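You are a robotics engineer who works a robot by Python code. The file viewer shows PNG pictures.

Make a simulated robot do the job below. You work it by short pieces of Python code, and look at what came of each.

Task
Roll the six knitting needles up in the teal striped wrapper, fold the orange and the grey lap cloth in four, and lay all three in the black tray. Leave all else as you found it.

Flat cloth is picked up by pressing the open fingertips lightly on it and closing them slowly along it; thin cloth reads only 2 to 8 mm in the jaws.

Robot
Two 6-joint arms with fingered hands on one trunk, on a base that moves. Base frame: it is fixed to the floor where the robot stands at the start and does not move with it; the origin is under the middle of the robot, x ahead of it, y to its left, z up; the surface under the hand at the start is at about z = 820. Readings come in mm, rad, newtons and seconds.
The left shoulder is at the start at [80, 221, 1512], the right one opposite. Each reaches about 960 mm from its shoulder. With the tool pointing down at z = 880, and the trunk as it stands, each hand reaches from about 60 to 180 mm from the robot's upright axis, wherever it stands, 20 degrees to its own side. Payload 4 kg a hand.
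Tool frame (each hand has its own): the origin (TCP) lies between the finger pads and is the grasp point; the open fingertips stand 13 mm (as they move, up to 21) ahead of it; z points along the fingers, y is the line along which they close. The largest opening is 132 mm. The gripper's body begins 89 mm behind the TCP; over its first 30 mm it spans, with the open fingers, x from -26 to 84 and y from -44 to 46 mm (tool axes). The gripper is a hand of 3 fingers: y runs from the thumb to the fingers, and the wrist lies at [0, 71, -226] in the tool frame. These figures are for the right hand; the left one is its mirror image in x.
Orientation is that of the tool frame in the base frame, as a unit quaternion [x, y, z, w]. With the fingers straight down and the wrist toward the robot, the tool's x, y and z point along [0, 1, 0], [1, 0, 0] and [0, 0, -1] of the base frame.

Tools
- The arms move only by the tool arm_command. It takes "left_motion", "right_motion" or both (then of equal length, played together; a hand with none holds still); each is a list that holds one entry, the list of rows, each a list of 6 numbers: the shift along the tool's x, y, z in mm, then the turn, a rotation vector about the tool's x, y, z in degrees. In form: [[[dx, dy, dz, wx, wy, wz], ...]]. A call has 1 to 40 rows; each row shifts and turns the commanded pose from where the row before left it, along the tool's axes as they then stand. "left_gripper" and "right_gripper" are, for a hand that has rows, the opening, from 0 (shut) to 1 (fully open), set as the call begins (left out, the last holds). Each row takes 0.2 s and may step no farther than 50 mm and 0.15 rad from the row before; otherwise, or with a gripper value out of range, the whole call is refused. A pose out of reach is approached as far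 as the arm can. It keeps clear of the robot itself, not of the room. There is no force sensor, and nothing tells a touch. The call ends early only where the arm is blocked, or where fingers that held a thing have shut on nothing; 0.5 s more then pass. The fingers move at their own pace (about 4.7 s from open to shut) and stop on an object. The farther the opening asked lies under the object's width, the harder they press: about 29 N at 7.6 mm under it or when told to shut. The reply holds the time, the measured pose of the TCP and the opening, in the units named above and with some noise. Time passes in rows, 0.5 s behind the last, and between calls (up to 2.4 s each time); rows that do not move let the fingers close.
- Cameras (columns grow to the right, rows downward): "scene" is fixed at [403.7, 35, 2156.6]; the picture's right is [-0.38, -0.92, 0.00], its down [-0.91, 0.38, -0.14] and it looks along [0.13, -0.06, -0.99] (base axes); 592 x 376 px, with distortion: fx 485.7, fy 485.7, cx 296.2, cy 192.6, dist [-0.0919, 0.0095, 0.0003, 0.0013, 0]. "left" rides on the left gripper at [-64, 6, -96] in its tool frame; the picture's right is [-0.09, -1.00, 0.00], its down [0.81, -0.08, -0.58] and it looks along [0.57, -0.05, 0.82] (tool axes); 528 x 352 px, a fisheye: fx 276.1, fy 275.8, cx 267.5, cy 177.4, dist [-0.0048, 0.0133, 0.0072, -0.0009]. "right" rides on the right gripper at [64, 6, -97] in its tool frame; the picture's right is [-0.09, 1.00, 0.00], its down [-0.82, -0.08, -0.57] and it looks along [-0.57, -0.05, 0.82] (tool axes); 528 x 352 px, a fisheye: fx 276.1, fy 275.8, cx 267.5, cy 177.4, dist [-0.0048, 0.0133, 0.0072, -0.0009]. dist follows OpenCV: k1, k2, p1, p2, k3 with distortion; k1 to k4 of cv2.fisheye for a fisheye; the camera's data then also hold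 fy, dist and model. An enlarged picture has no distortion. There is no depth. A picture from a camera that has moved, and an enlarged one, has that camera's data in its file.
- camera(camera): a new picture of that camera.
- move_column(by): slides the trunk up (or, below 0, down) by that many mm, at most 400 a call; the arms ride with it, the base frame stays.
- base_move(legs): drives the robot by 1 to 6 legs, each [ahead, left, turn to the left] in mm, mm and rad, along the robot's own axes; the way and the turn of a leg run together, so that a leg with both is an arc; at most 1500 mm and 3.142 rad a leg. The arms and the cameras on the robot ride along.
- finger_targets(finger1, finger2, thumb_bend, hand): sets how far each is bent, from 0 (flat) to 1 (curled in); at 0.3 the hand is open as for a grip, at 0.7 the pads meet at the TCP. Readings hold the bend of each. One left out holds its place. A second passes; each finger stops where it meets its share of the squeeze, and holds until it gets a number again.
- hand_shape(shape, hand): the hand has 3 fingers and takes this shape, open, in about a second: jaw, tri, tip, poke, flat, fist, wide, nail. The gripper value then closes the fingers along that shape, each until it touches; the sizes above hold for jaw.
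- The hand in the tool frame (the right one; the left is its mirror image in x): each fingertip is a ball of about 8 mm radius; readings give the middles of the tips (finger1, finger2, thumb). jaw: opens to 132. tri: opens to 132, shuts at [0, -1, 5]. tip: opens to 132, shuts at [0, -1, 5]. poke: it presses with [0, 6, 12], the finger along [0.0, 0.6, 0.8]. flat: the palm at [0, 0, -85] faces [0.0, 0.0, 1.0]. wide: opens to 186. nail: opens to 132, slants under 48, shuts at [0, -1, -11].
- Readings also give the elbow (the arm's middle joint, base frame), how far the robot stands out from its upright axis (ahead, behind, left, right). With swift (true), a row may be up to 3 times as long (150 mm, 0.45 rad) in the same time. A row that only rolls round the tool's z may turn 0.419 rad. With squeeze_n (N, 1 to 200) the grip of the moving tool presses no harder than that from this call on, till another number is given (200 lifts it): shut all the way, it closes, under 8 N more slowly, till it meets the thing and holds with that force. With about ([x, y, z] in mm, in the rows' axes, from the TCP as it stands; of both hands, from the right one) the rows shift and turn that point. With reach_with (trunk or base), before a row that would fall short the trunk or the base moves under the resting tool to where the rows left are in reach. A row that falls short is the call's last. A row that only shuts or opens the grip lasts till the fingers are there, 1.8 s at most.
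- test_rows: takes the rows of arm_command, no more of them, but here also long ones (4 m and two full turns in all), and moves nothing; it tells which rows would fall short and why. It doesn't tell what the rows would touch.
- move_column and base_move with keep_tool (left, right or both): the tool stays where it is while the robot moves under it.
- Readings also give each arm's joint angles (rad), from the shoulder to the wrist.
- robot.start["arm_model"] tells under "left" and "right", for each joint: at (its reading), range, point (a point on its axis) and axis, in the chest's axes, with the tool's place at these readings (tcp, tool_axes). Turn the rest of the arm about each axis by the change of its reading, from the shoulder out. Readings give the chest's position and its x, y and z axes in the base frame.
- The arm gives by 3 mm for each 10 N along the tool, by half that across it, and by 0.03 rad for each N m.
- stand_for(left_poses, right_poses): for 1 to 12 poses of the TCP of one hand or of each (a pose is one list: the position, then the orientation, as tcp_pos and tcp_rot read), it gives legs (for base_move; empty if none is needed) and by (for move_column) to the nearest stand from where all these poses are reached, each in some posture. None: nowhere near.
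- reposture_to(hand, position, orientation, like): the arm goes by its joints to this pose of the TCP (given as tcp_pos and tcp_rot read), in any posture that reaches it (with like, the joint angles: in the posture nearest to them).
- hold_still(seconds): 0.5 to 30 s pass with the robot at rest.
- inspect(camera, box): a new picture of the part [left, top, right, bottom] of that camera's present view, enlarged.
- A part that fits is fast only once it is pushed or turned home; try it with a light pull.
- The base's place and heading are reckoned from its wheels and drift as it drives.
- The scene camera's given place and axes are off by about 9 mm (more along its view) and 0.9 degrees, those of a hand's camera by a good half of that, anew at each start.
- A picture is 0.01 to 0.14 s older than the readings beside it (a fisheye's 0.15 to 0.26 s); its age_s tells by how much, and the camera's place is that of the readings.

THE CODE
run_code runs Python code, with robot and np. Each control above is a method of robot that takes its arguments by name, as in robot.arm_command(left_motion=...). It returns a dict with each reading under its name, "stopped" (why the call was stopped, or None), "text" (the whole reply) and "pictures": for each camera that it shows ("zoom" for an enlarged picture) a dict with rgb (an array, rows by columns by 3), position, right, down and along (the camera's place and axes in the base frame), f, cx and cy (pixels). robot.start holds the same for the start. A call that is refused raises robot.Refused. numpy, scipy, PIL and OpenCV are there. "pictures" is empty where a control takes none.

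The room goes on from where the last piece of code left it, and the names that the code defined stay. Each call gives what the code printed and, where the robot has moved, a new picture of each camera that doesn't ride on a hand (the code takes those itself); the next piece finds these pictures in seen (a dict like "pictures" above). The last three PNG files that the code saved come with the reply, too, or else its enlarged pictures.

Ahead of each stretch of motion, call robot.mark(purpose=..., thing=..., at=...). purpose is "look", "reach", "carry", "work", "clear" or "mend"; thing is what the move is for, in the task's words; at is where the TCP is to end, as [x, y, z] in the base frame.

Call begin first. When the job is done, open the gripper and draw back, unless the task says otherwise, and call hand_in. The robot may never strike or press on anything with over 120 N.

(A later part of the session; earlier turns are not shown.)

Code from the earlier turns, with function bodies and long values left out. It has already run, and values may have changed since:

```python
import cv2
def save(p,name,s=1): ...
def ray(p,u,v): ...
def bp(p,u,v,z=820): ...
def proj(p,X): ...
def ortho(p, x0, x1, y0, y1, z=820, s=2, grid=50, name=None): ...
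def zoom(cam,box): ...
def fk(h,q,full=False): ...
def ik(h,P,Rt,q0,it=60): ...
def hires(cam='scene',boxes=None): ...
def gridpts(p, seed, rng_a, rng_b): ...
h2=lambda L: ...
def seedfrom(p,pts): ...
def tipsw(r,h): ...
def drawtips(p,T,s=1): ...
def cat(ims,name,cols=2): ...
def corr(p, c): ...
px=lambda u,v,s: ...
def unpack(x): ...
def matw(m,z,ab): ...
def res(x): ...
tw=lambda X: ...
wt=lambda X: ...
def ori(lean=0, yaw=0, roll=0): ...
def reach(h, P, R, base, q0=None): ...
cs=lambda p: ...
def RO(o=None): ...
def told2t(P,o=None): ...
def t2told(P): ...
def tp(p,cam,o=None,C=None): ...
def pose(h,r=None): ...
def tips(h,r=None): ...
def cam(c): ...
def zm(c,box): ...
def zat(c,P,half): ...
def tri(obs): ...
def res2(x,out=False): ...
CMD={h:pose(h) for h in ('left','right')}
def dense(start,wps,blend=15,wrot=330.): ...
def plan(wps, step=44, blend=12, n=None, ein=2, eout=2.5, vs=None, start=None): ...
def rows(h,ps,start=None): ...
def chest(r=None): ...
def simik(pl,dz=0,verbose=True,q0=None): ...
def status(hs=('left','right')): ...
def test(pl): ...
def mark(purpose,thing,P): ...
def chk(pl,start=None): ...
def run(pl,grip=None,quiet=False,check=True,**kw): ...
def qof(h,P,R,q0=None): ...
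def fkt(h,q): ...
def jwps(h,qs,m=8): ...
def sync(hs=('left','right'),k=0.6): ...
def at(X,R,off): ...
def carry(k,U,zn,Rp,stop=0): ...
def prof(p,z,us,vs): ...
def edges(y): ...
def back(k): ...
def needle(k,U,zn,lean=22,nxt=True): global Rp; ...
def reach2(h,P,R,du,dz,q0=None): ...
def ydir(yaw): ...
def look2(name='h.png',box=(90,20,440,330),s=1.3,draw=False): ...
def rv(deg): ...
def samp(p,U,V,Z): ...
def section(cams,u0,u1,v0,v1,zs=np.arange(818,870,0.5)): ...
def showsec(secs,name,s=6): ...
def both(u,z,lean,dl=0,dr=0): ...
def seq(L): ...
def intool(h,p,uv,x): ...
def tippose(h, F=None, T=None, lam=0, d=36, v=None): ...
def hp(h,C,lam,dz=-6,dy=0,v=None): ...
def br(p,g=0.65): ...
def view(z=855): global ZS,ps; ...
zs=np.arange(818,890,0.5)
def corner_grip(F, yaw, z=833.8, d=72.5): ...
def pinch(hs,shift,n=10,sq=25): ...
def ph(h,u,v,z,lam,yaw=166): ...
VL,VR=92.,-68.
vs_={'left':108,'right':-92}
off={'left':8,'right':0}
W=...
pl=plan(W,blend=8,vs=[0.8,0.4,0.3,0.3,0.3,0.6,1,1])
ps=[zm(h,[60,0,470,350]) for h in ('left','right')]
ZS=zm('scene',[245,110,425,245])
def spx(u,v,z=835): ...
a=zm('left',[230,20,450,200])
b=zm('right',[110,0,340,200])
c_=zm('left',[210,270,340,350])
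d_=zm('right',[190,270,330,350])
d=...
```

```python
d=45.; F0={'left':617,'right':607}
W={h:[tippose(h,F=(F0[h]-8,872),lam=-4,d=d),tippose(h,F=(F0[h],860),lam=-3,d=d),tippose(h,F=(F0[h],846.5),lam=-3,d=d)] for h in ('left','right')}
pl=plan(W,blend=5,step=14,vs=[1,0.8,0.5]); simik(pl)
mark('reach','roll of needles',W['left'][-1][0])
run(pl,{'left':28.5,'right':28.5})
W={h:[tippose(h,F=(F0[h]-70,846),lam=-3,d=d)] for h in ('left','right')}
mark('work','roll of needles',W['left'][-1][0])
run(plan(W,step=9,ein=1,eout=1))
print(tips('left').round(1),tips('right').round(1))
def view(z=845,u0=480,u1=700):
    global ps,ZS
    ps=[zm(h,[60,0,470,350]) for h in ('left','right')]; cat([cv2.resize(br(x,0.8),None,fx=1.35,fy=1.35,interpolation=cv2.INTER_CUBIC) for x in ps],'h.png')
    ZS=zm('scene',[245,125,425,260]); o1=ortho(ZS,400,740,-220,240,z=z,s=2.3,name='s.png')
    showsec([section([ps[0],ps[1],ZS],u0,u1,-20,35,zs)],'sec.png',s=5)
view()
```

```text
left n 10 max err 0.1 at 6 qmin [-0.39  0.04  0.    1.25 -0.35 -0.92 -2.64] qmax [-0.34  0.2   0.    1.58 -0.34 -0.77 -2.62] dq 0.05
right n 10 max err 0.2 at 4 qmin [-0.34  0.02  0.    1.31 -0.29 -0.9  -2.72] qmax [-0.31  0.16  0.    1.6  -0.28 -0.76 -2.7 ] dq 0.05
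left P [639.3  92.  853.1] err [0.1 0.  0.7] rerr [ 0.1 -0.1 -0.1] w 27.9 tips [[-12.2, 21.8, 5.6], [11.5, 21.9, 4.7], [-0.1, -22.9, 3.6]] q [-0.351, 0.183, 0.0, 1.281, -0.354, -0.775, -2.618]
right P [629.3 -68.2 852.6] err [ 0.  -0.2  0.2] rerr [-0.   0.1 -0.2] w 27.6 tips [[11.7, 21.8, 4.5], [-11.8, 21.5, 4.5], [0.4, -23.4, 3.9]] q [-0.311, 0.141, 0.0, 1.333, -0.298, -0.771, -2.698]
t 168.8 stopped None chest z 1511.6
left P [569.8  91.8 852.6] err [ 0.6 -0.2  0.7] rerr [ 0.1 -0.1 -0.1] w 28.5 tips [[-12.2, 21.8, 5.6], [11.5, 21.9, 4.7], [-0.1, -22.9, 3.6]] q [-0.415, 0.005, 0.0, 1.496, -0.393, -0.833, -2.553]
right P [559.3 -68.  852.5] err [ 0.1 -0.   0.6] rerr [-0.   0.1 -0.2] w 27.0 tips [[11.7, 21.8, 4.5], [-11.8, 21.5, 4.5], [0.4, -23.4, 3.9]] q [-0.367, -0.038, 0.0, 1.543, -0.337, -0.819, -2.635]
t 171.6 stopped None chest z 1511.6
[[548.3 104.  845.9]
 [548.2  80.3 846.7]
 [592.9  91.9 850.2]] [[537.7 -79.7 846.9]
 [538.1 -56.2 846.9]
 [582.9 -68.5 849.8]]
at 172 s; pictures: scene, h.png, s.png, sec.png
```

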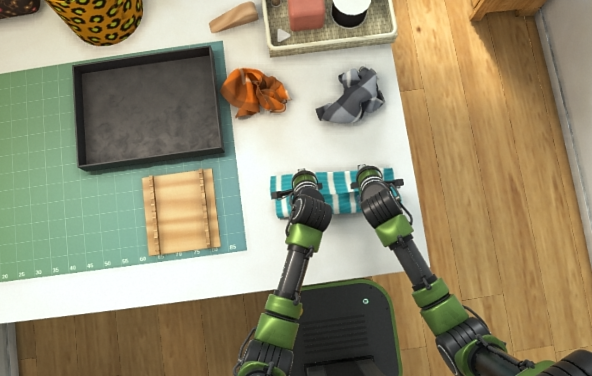

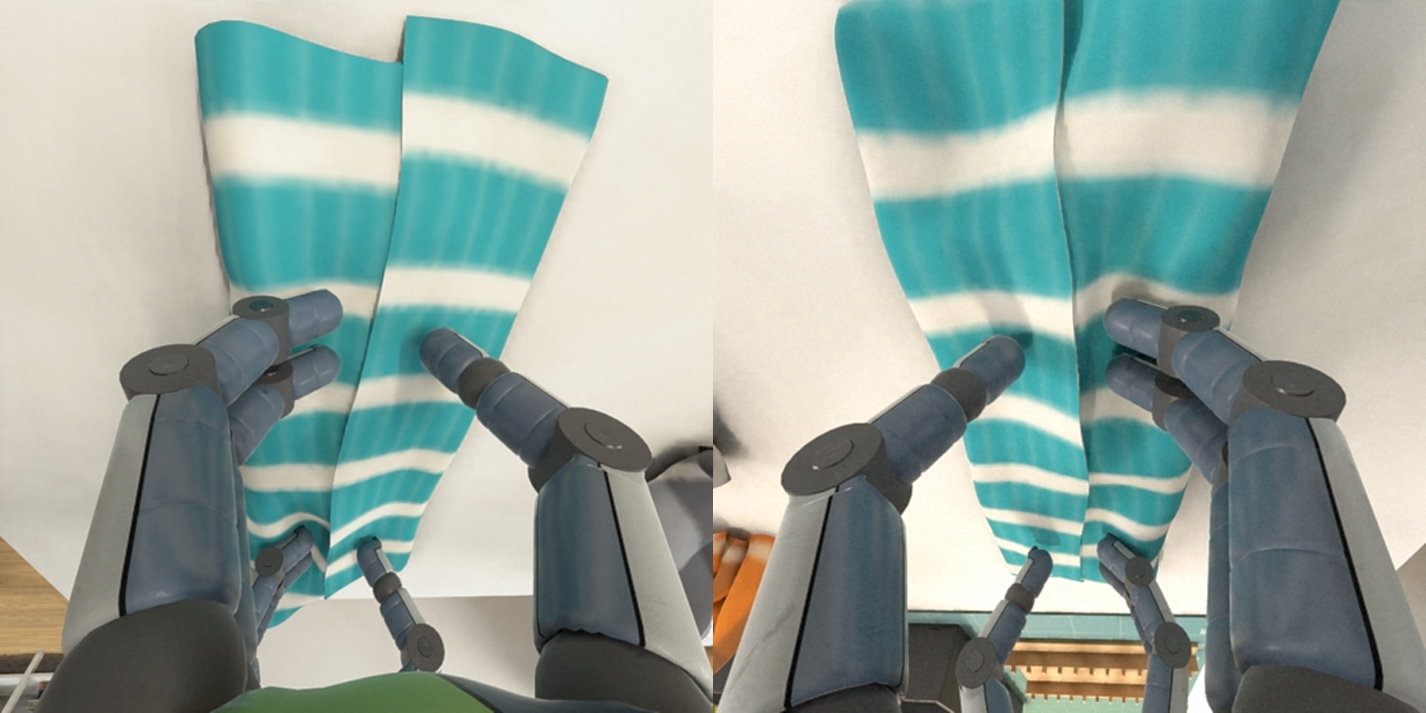

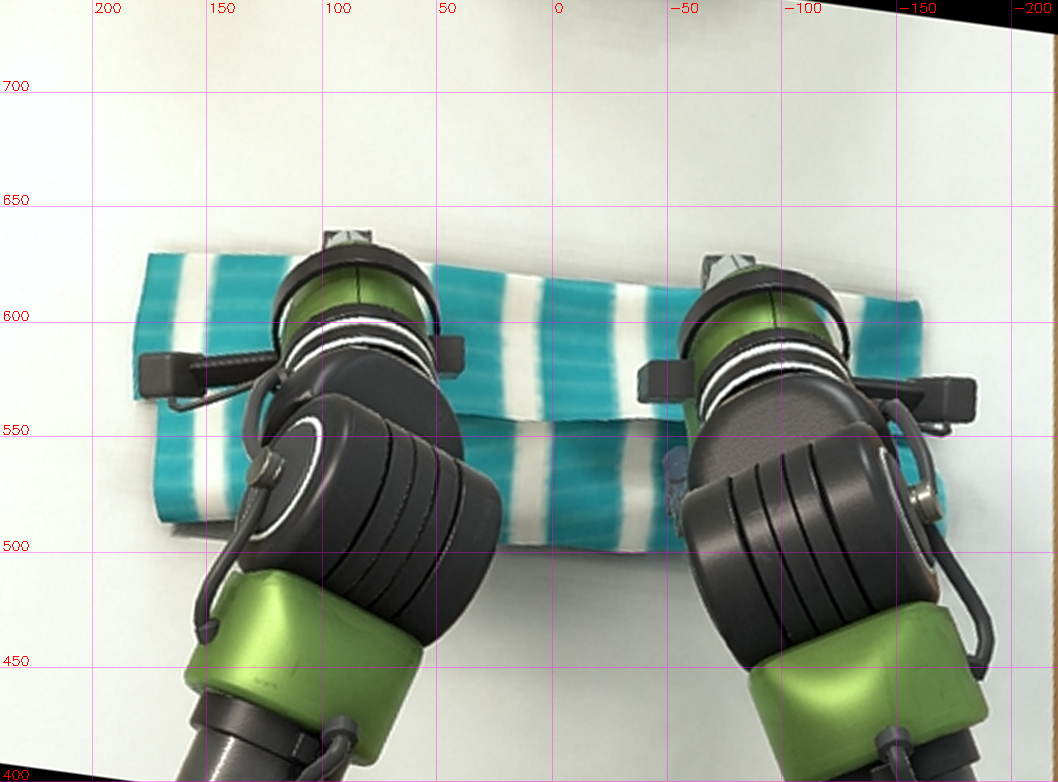

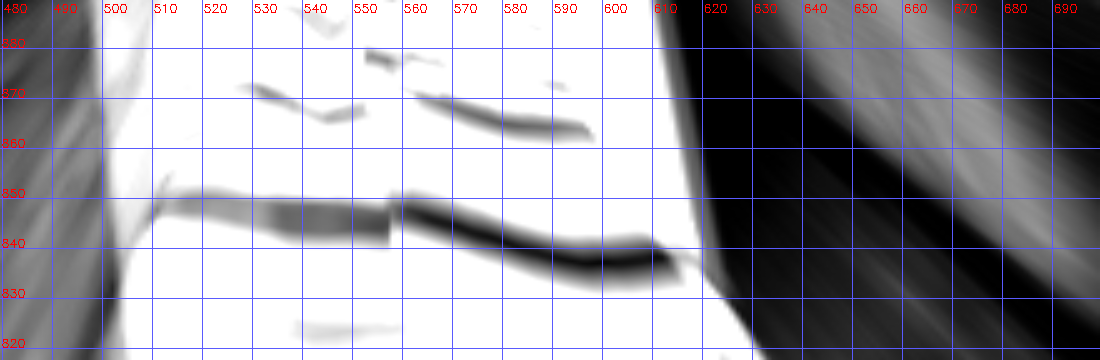

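```python
Fz=845.5; Fu={'left':547.5,'right':537.5}
def ftpose(h,F,T,v=None):
    d=np.hypot(T[0]-F[0],T[1]-F[1]); lam=-np.degrees(np.arctan2(T[1]-F[1],T[0]-F[0])); return tippose(h,F=F,lam=lam,d=d,v=v)
dts=[(50,854),(55.6,857),(61,858),(67,858),(72.5,857),(78,856),(83.5,855),(89,853),(91,846),(90.5,838),(90,832)]
pl={h:[ftpose(h,(Fu[h],Fz),(Fu[h]+du,z)) for du,z in dts] for h in Fu}
mark('mend','end of the wrapper',pl['left'][-1][0])
run(pl,{'left':74.5,'right':74.5})
pl={h:[ftpose(h,(Fu[h]+k,Fz),(Fu[h]+90,832)) for k in (5.5,11,16.5,22,27.5,33,33)] for h in Fu}
run(pl,{'left':42,'right':42})
print(tips('left').round(1),tips('right').round(1))
view()
```

```text
left P [593.   92.3 843.8] err [-0.2  0.3  0.4] rerr [0.1 0.2 0.1] w 74.7 tips [[-12.4, 46.5, 4.9], [11.8, 45.1, 5.3], [0.0, -46.9, 4.3]] q [-0.349, 0.183, 0.0, 1.29, -0.227, -0.967, -2.7]
right P [583.2 -68.2 843.2] err [ 0.  -0.2 -0.2] rerr [-0.  -0.2 -0. ] w 75.3 tips [[11.8, 45.4, 6.0], [-11.7, 46.0, 4.8], [-0.4, -45.7, 4.1]] q [-0.311, 0.138, 0.0, 1.346, -0.19, -0.958, -2.775]
t 175.0 stopped None chest z 1511.6
left P [610.4  92.4 843.4] err [0.4 0.4 0.1] rerr [ 0.4 -0.1  0.1] w 41.4 tips [[-12.4, 28.1, 5.7], [12.0, 27.6, 4.9], [-0.1, -29.6, 3.9]] q [-0.325, 0.286, 0.0, 1.154, -0.183, -1.004, -2.742]
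right P [600.3 -68.6 843.2] err [ 0.2 -0.6 -0.1] rerr [ 0.3 -0.2  0. ] w 41.4 tips [[12.3, 27.1, 5.4], [-12.0, 28.8, 4.4], [0.5, -30.4, 4.0]] q [-0.283, 0.239, 0.0, 1.22, -0.14, -1.007, -2.82]
t 177.0 stopped None chest z 1511.6
[[581.8 104.8 844.4]
 [582.5  80.3 844.9]
 [638.4  92.7 832.8]] [[572.7 -80.9 844. ]
 [571.2 -56.6 845.5]
 [629.  -69.  832.4]]
at 177 s; pictures: scene, h.png, s.png, sec.png
```

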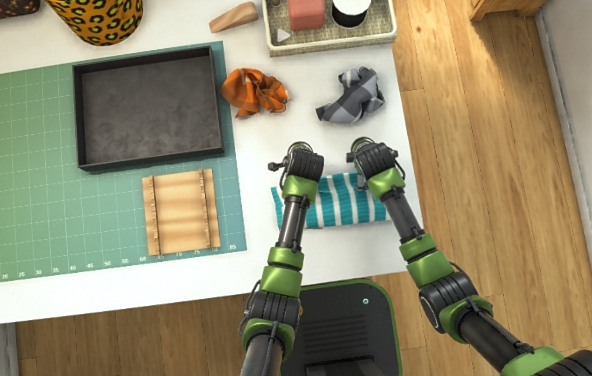

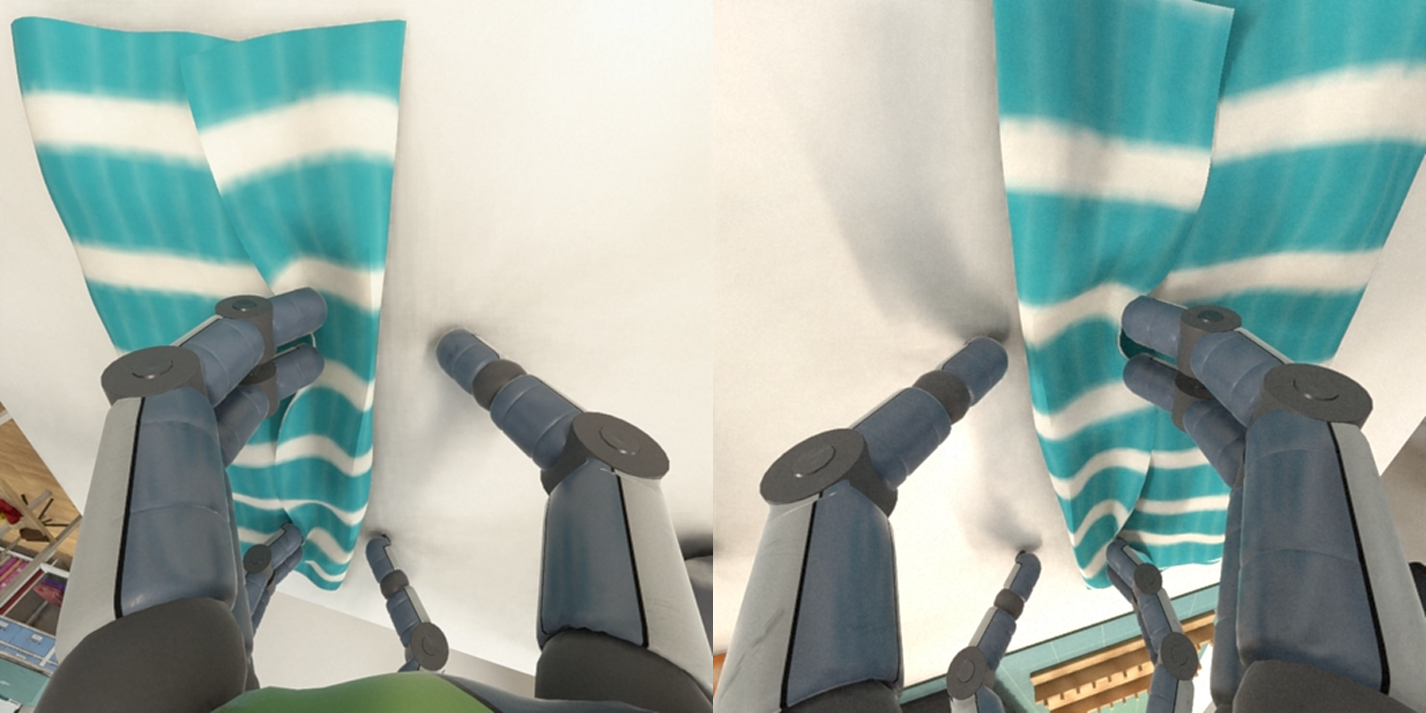

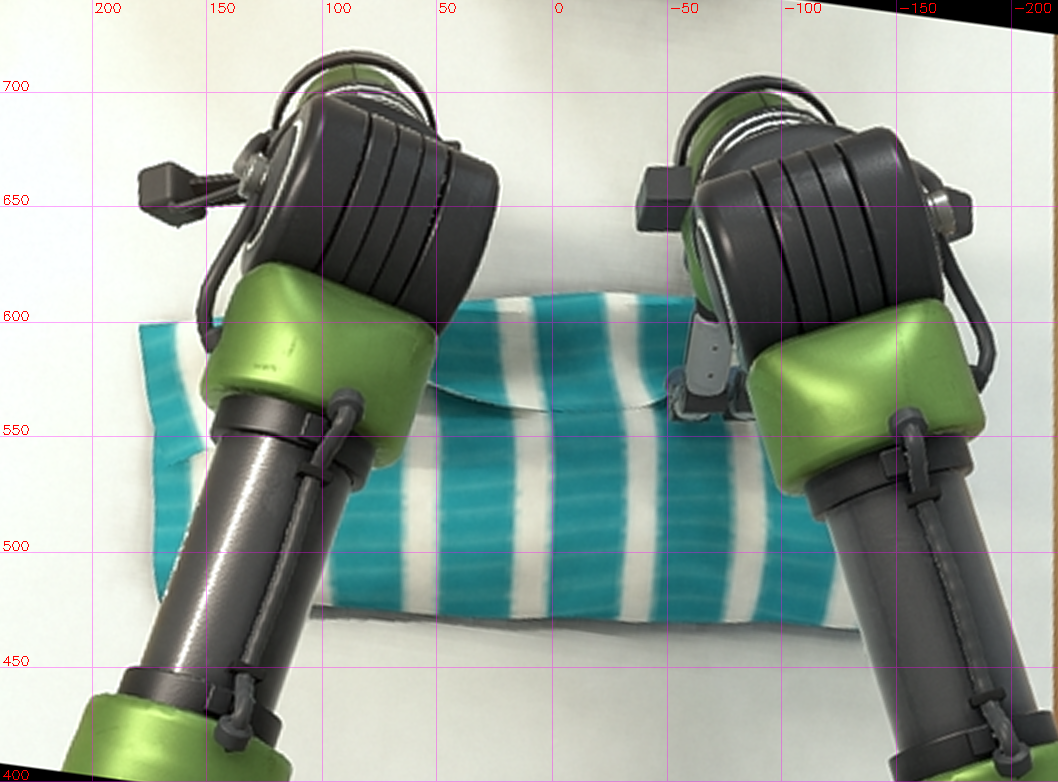

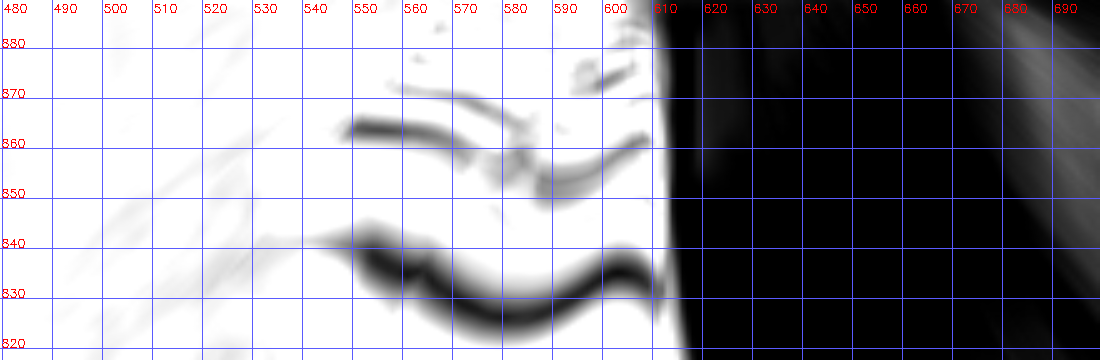

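```python
a=zm('left',[180,110,330,260]); b=zm('right',[210,110,360,260])
c_=zm('left',[195,265,295,345]); d_=zm('right',[235,270,335,350])
cat([cv2.resize(br(x,0.7),None,fx=1.3,fy=1.3,interpolation=cv2.INTER_CUBIC) for x in (a,b,c_,d_)],'h1.png')
```

```text
at 177 s; pictures: h1.png
```

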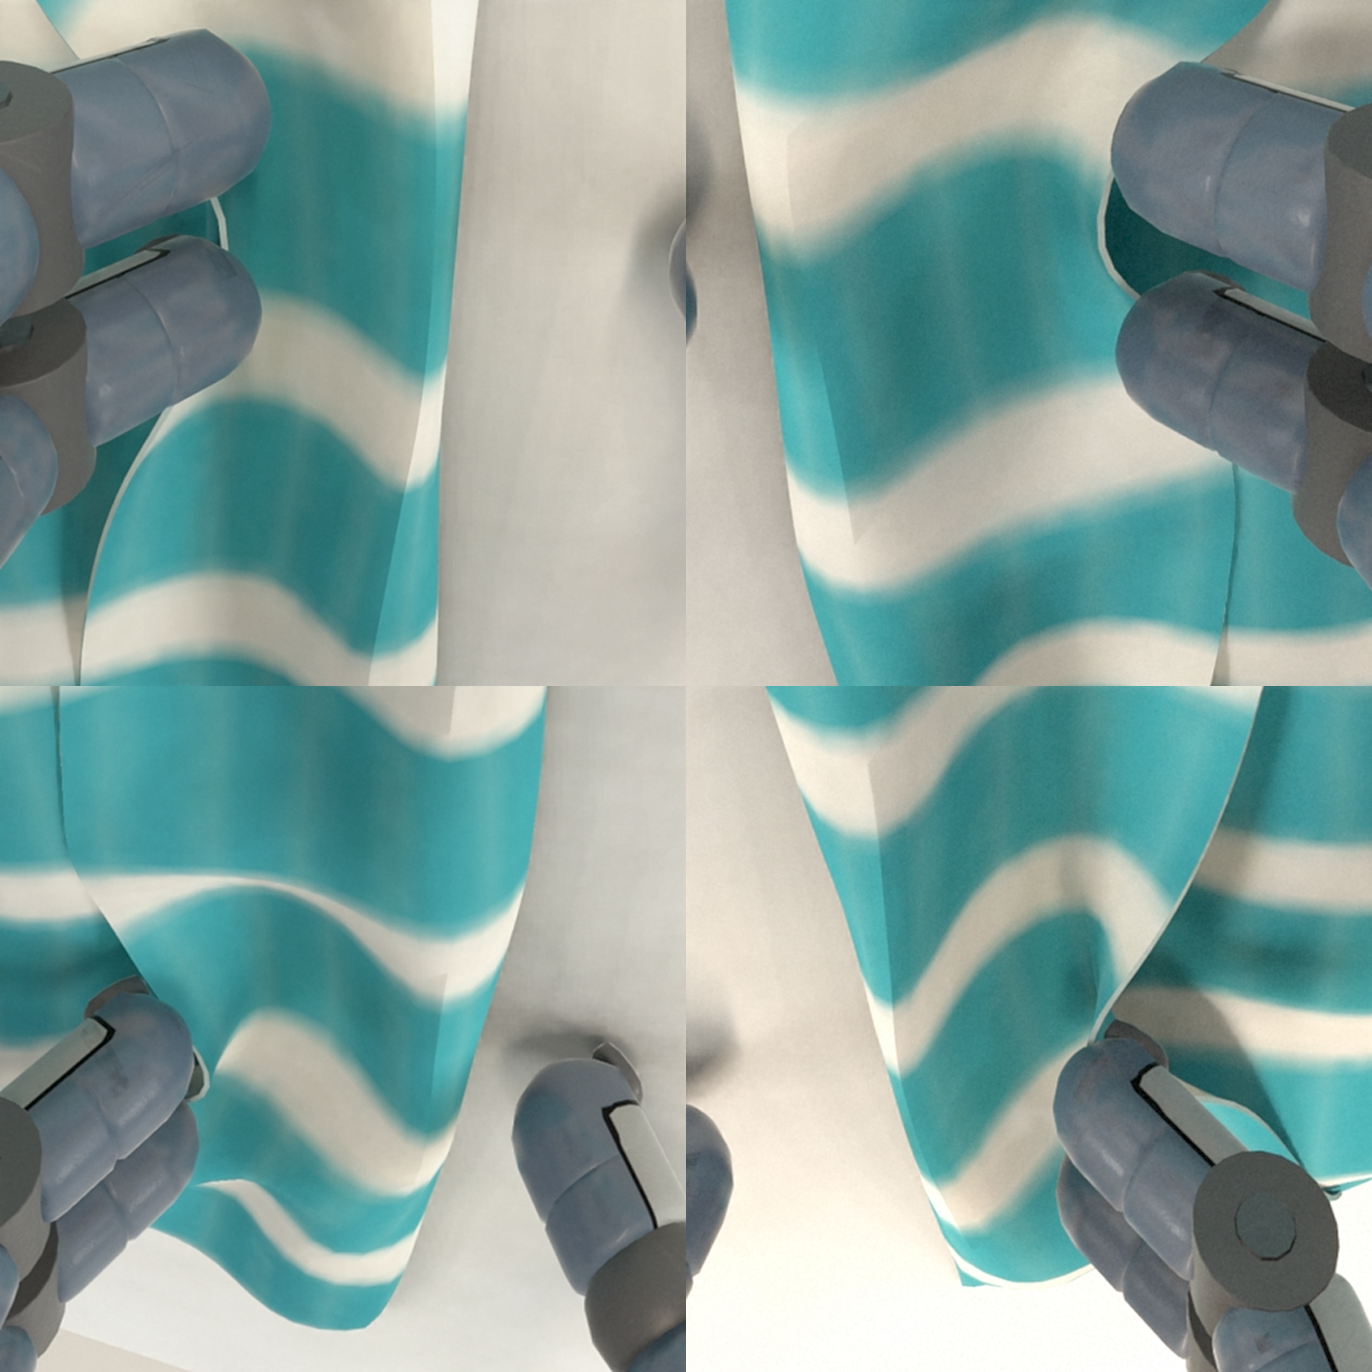

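```python
Fu={'left':581,'right':571}; d=57.5
W={h:[tippose(h,F=(Fu[h]+du,z),lam=l,d=d) for du,z,l in [(2,844.5,-5),(5,843,-24),(9,841,-42)]] for h in Fu}
pl=plan(W,blend=0,step=40,ein=1,eout=1); simik(pl)
mark('mend','end of the wrapper',pl['left'][-1][0])
run(pl)
a=zm('left',[160,90,350,280]); b=zm('right',[190,90,380,280])
c_=zm('left',[195,255,305,350]); d_=zm('right',[230,255,340,350])
cat([cv2.resize(br(x,0.7),None,fx=1.2,fy=1.2,interpolation=cv2.INTER_CUBIC) for x in (a,b,c_,d_)],'h1.png')
ZS=zm('scene',[245,125,425,260]); o1=ortho(ZS,400,740,-220,240,z=840,s=2.3,name='s.png')
```

```text
left n 9 max err 0.2 at 7 qmin [-0.52 -0.11  0.    1.19 -1.87 -0.96 -2.73] qmax [-0.33  0.26  0.    1.43 -0.2  -0.48 -1.14] dq 0.37
right n 9 max err 0.1 at 4 qmin [-0.46 -0.15  0.    1.25 -1.94 -0.96 -2.8 ] qmax [-0.29  0.21  0.    1.48 -0.17 -0.41 -1.09] dq 0.44
left P [608.2  92.2 863.3] err [-0.   0.2 -0.4] rerr [ 0.2 -0.   0.1] w 41.7 tips [[-12.4, 28.1, 5.7], [12.3, 28.8, 5.4], [-0.1, -29.6, 3.9]] q [-0.525, -0.112, 0.0, 1.34, -1.869, -0.559, -1.143]
right P [598.4 -68.4 863.3] err [ 0.1 -0.4 -0.4] rerr [ 0.2 -0.1  0. ] w 41.7 tips [[12.1, 29.7, 4.3], [-12.0, 28.8, 4.4], [0.5, -30.4, 4.0]] q [-0.464, -0.162, 0.0, 1.386, -1.951, -0.487, -1.079]
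t 179.4 stopped None chest z 1511.6
at 179 s; pictures: scene, h1.png, s.png
```

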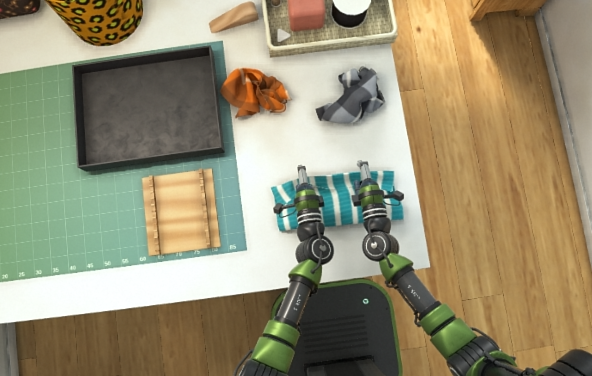

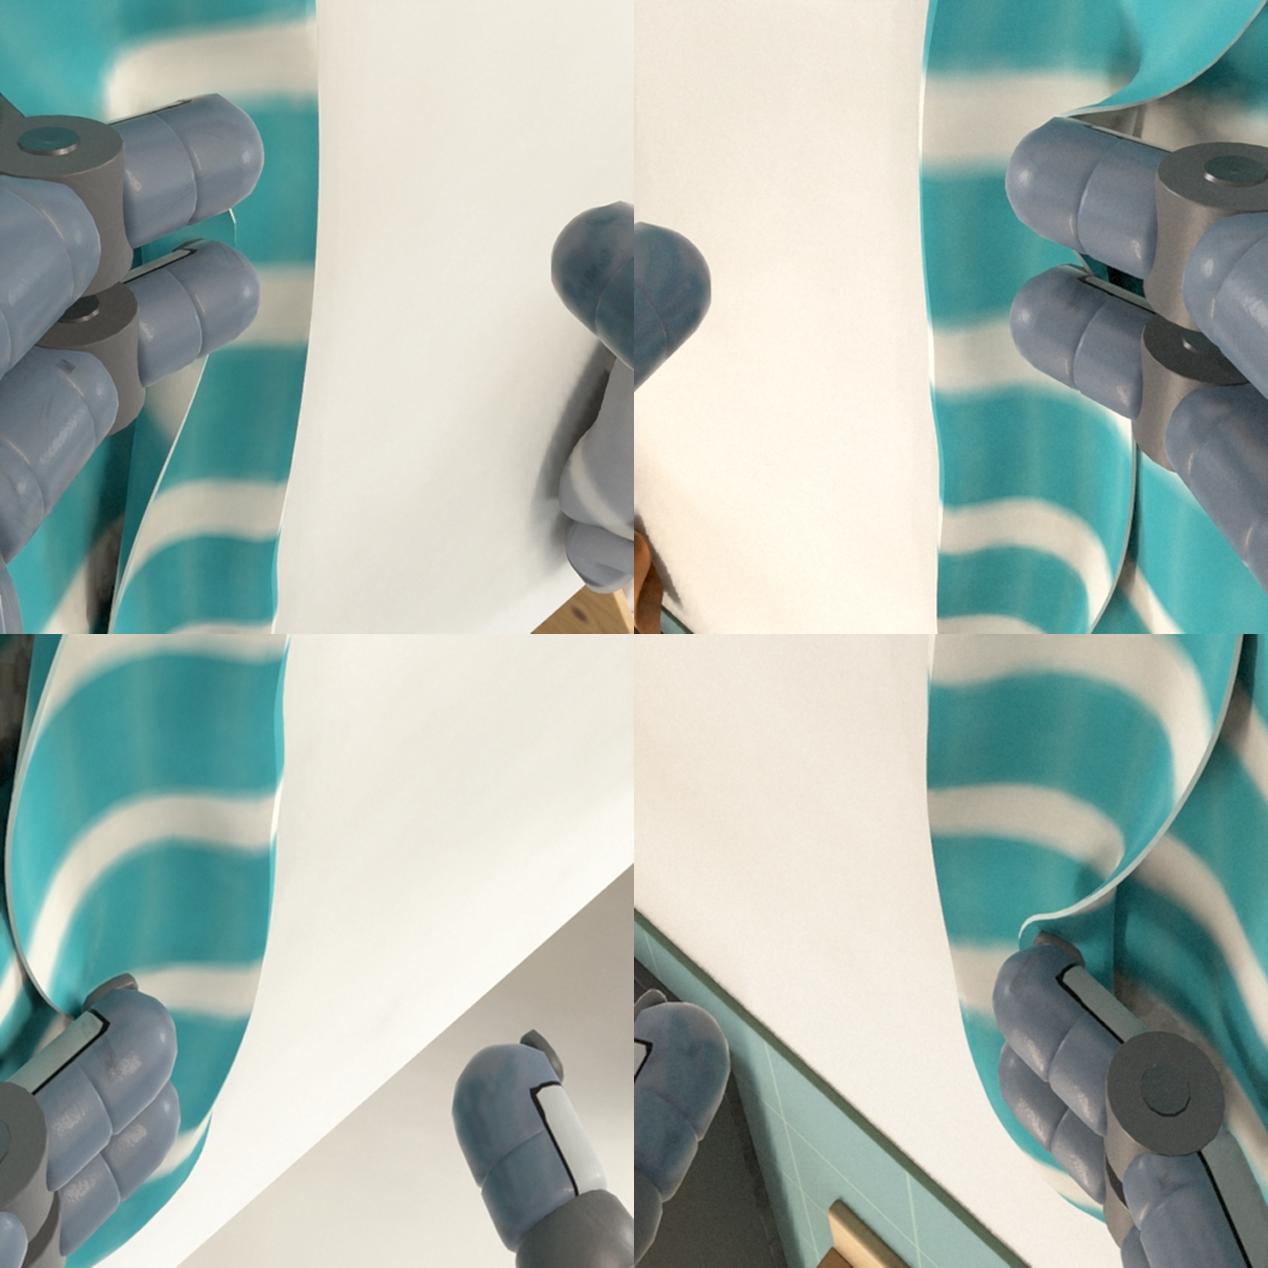

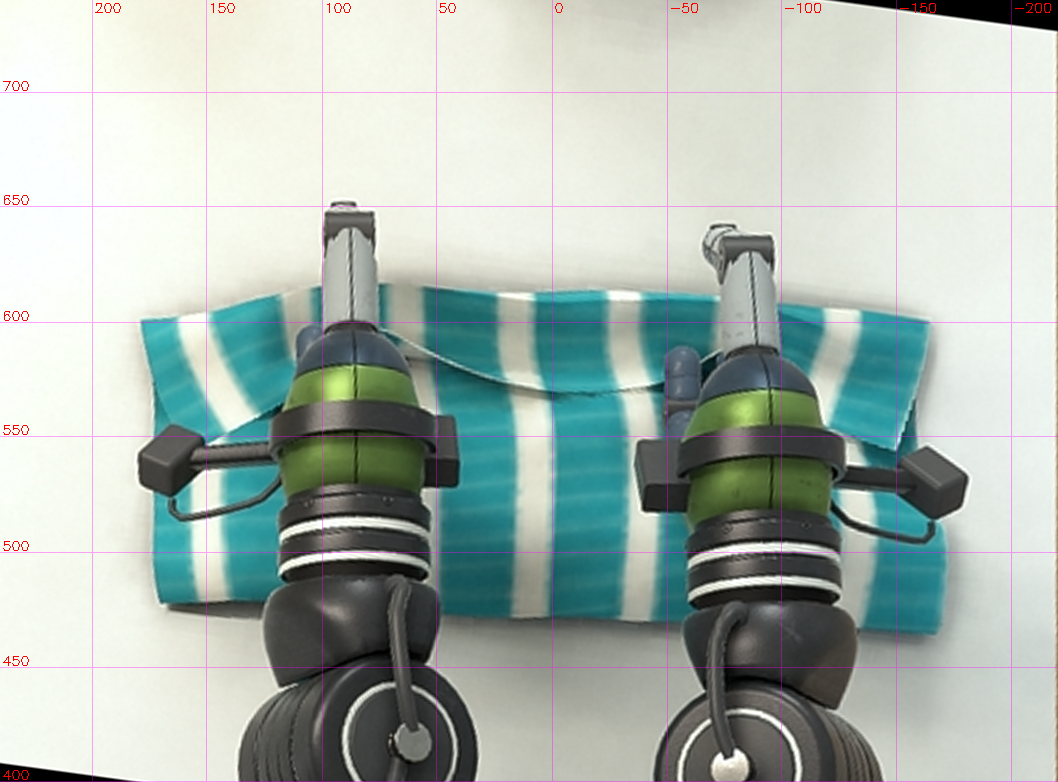

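```python
import inspect as _i
status()
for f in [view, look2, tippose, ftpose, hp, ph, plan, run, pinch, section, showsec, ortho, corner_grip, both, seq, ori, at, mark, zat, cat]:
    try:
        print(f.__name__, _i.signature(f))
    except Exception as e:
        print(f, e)
view(841,430,680)
```

```text
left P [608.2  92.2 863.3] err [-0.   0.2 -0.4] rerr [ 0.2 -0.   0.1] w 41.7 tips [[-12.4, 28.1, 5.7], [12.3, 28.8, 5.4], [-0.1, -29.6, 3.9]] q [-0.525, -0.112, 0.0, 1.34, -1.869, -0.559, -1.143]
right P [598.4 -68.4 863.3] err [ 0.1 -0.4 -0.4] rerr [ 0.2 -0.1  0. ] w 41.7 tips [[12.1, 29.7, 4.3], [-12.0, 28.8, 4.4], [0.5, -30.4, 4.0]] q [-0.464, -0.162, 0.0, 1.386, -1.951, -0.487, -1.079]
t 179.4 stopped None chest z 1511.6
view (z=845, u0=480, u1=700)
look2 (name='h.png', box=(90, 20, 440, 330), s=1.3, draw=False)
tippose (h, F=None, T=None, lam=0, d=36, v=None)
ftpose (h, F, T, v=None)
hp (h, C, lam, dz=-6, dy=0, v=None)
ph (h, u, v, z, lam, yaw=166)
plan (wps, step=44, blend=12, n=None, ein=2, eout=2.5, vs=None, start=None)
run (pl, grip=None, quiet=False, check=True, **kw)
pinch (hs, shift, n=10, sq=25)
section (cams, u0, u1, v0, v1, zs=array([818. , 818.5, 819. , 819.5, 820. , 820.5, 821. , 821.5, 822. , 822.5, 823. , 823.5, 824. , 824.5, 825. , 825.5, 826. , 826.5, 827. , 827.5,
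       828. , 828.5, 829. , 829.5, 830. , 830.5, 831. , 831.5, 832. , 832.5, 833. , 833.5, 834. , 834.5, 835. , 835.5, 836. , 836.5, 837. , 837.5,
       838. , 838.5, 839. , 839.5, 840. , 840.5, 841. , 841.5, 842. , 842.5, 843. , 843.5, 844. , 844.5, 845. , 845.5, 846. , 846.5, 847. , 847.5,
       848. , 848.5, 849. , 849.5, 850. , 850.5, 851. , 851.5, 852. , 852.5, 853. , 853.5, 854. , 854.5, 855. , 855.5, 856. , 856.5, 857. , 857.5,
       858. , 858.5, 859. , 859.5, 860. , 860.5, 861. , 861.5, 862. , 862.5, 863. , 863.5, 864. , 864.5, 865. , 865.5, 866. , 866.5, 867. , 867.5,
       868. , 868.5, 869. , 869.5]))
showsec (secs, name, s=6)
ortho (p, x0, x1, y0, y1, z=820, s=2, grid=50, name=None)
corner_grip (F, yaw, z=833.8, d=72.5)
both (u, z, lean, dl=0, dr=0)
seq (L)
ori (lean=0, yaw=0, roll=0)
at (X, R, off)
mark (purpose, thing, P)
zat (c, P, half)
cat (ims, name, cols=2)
at 179 s; pictures: h.png, s.png, sec.png
```

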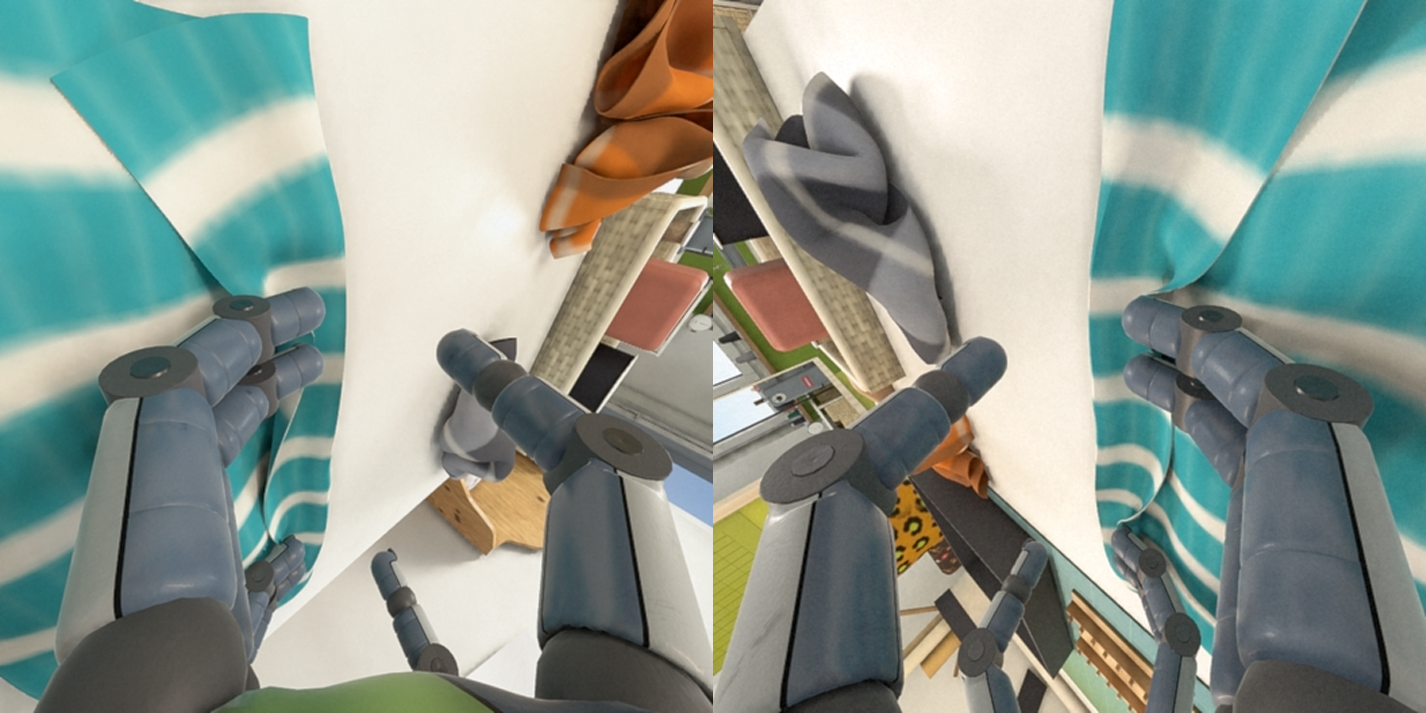

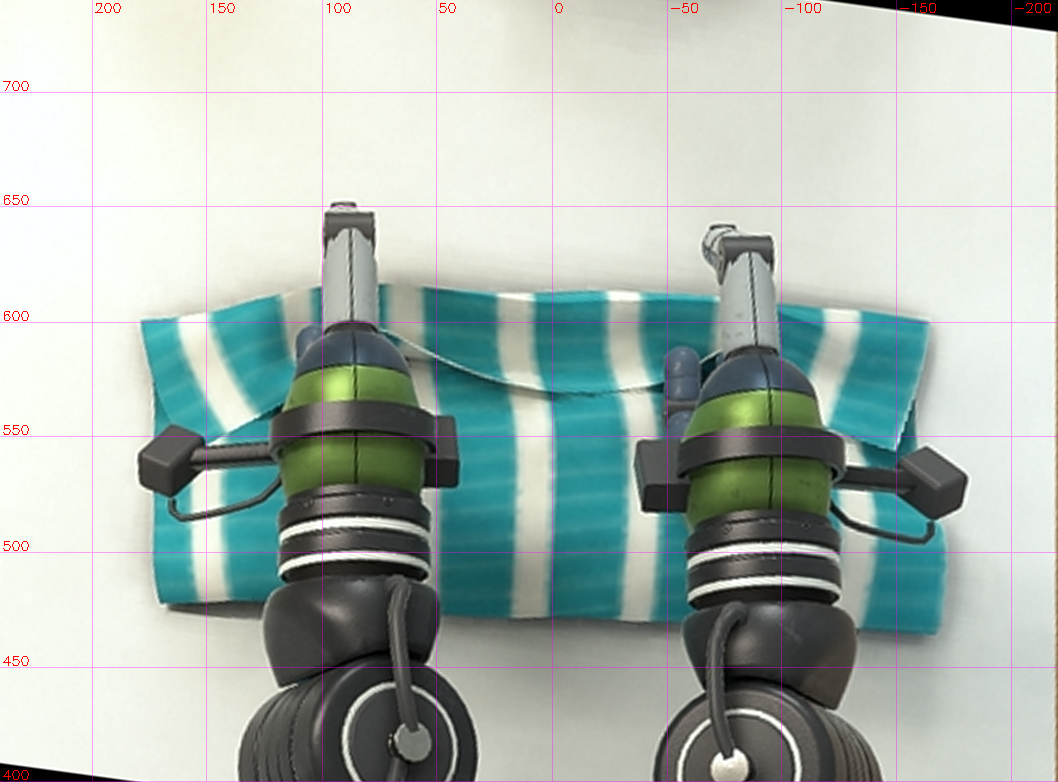

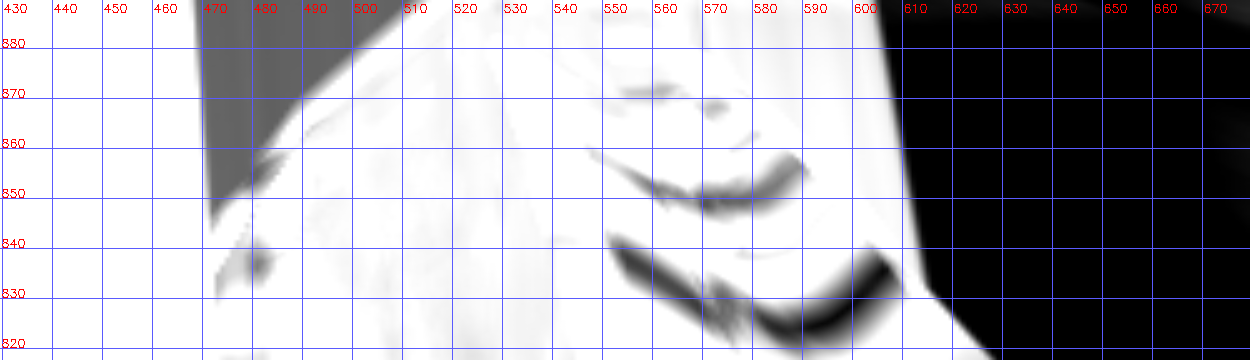

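```python
a=zm('left',[130,110,290,290]); b=zm('right',[238,110,398,290]); c=zm('scene',[245,125,425,260])
print(type(a), a.keys() if hasattr(a,'keys') else None)
cat([br(a,0.8) if False else a['rgb'], b['rgb']],'h.png')
save(c,'s.png') if False else None
from PIL import Image
Image.fromarray(c['rgb']).save('s.png')
```

```text
<class 'dict'> dict_keys(['position', 'right', 'down', 'along', 'f', 'cx', 'cy', 'age_s', 'rgb'])
at 179 s; pictures: h.png, s.png
```

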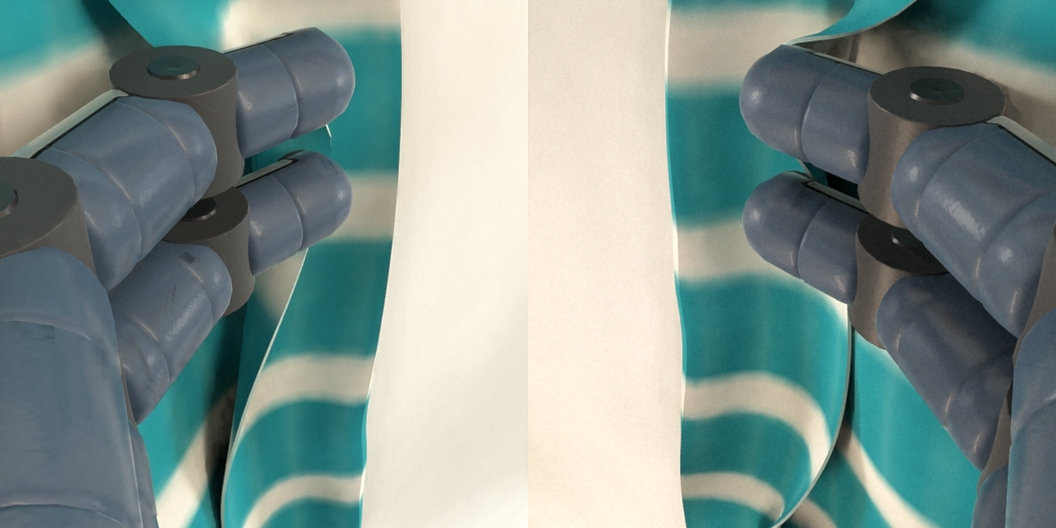

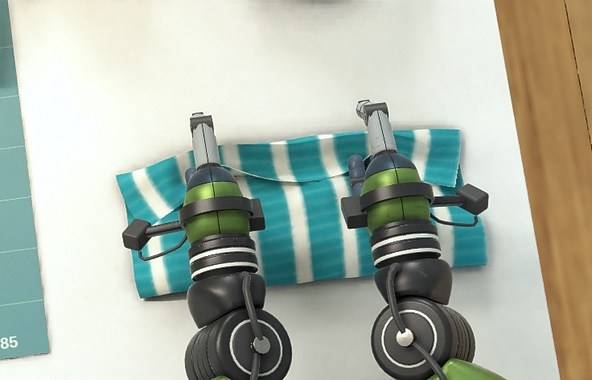

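```python
pl=plan({'left':[(CMD['left'][0]+np.array([26,0,-2.]),CMD['left'][1])],'right':[(CMD['right'][0]+np.array([36,0,-2.]),CMD['right'][1])]},n=6)
mark('work','teal striped wrapper',CMD['left'][0]+np.array([26,0,-2.]))
run(pl)
view(835,430,680)
```

```text
left P [633.8  92.1 861.8] err [-0.4  0.1  0.1] rerr [0.1 0.  0.1] w 41.7 tips [[-12.4, 28.1, 5.7], [12.3, 28.8, 5.4], [-0.1, -29.6, 3.9]] q [-0.487, -0.051, 0.0, 1.272, -1.911, -0.527, -1.11]
right P [634.5 -68.4 861.4] err [ 0.3 -0.4 -0.3] rerr [ 0.1 -0.2  0. ] w 41.7 tips [[12.1, 29.7, 4.3], [-12.0, 28.8, 4.4], [0.5, -30.4, 4.0]] q [-0.415, -0.073, 0.0, 1.293, -2.012, -0.447, -1.028]
t 181.2 stopped None chest z 1511.6
at 181 s; pictures: scene, h.png, s.png, sec.png
```

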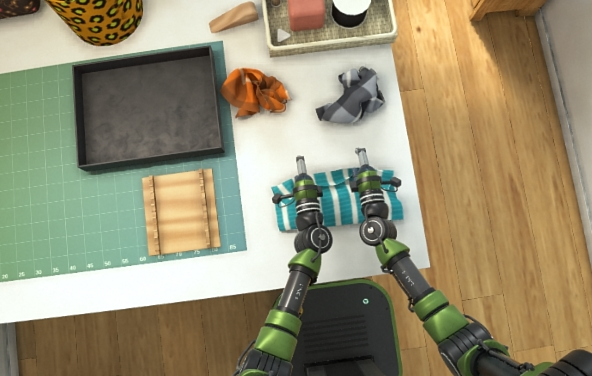

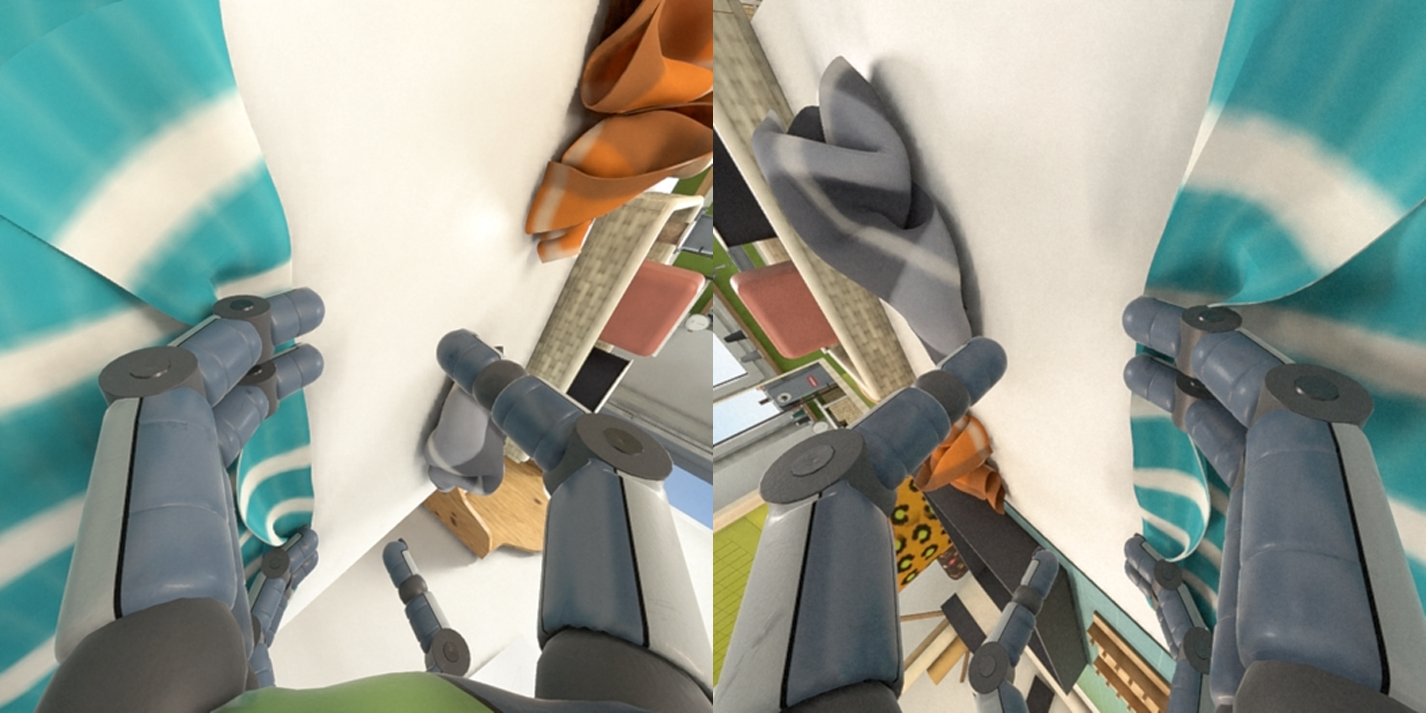

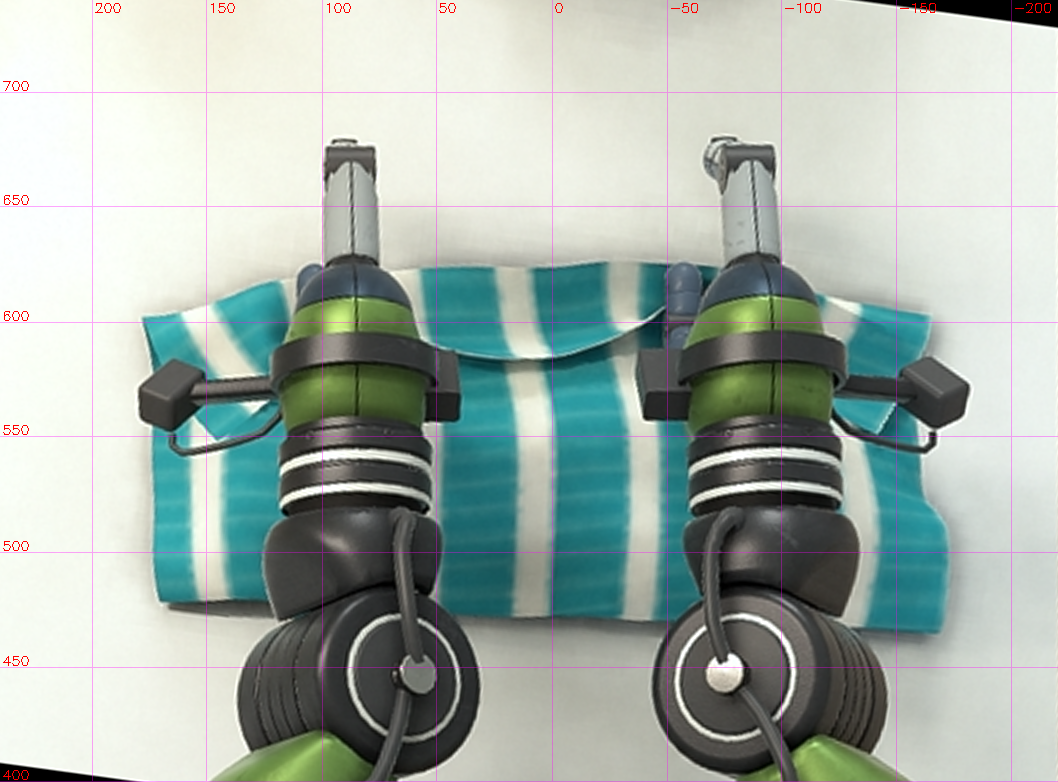

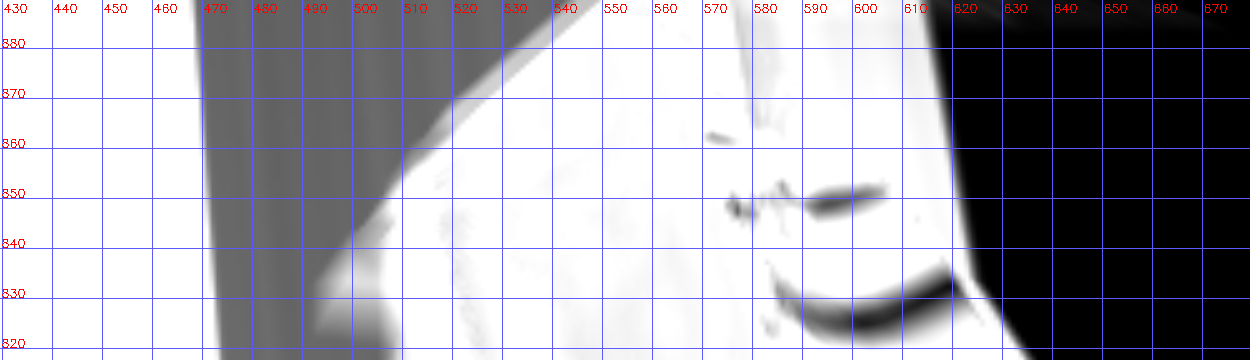

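```python
D=np.array([30,0,-4.])
pl=plan({'left':[(CMD['left'][0]+np.array([8,0,-3.5]),CMD['left'][1]),(CMD['left'][0]+D,CMD['left'][1])],'right':[(CMD['right'][0]+np.array([8,0,-3.5]),CMD['right'][1]),(CMD['right'][0]+D,CMD['right'][1])]},n=6,blend=3)
mark('work','teal striped wrapper',CMD['left'][0]+D)
run(pl)
view(830,430,680)
```

```text
left P [664.4  92.2 858. ] err [0.2 0.2 0.3] rerr [0.1 0.  0.1] w 41.7 tips [[-12.4, 28.1, 5.7], [12.3, 28.8, 5.4], [-0.1, -29.6, 3.9]] q [-0.445, 0.03, 0.0, 1.171, -1.986, -0.497, -1.042]
right P [664.2 -68.3 857.5] err [-0.  -0.3 -0.2] rerr [ 0.1 -0.2  0. ] w 41.7 tips [[12.1, 29.7, 4.3], [-12.0, 28.8, 4.4], [0.5, -30.4, 4.0]] q [-0.382, 0.007, 0.0, 1.196, -2.089, -0.428, -0.955]
t 182.8 stopped None chest z 1511.6
at 183 s; pictures: scene, h.png, s.png, sec.png
```

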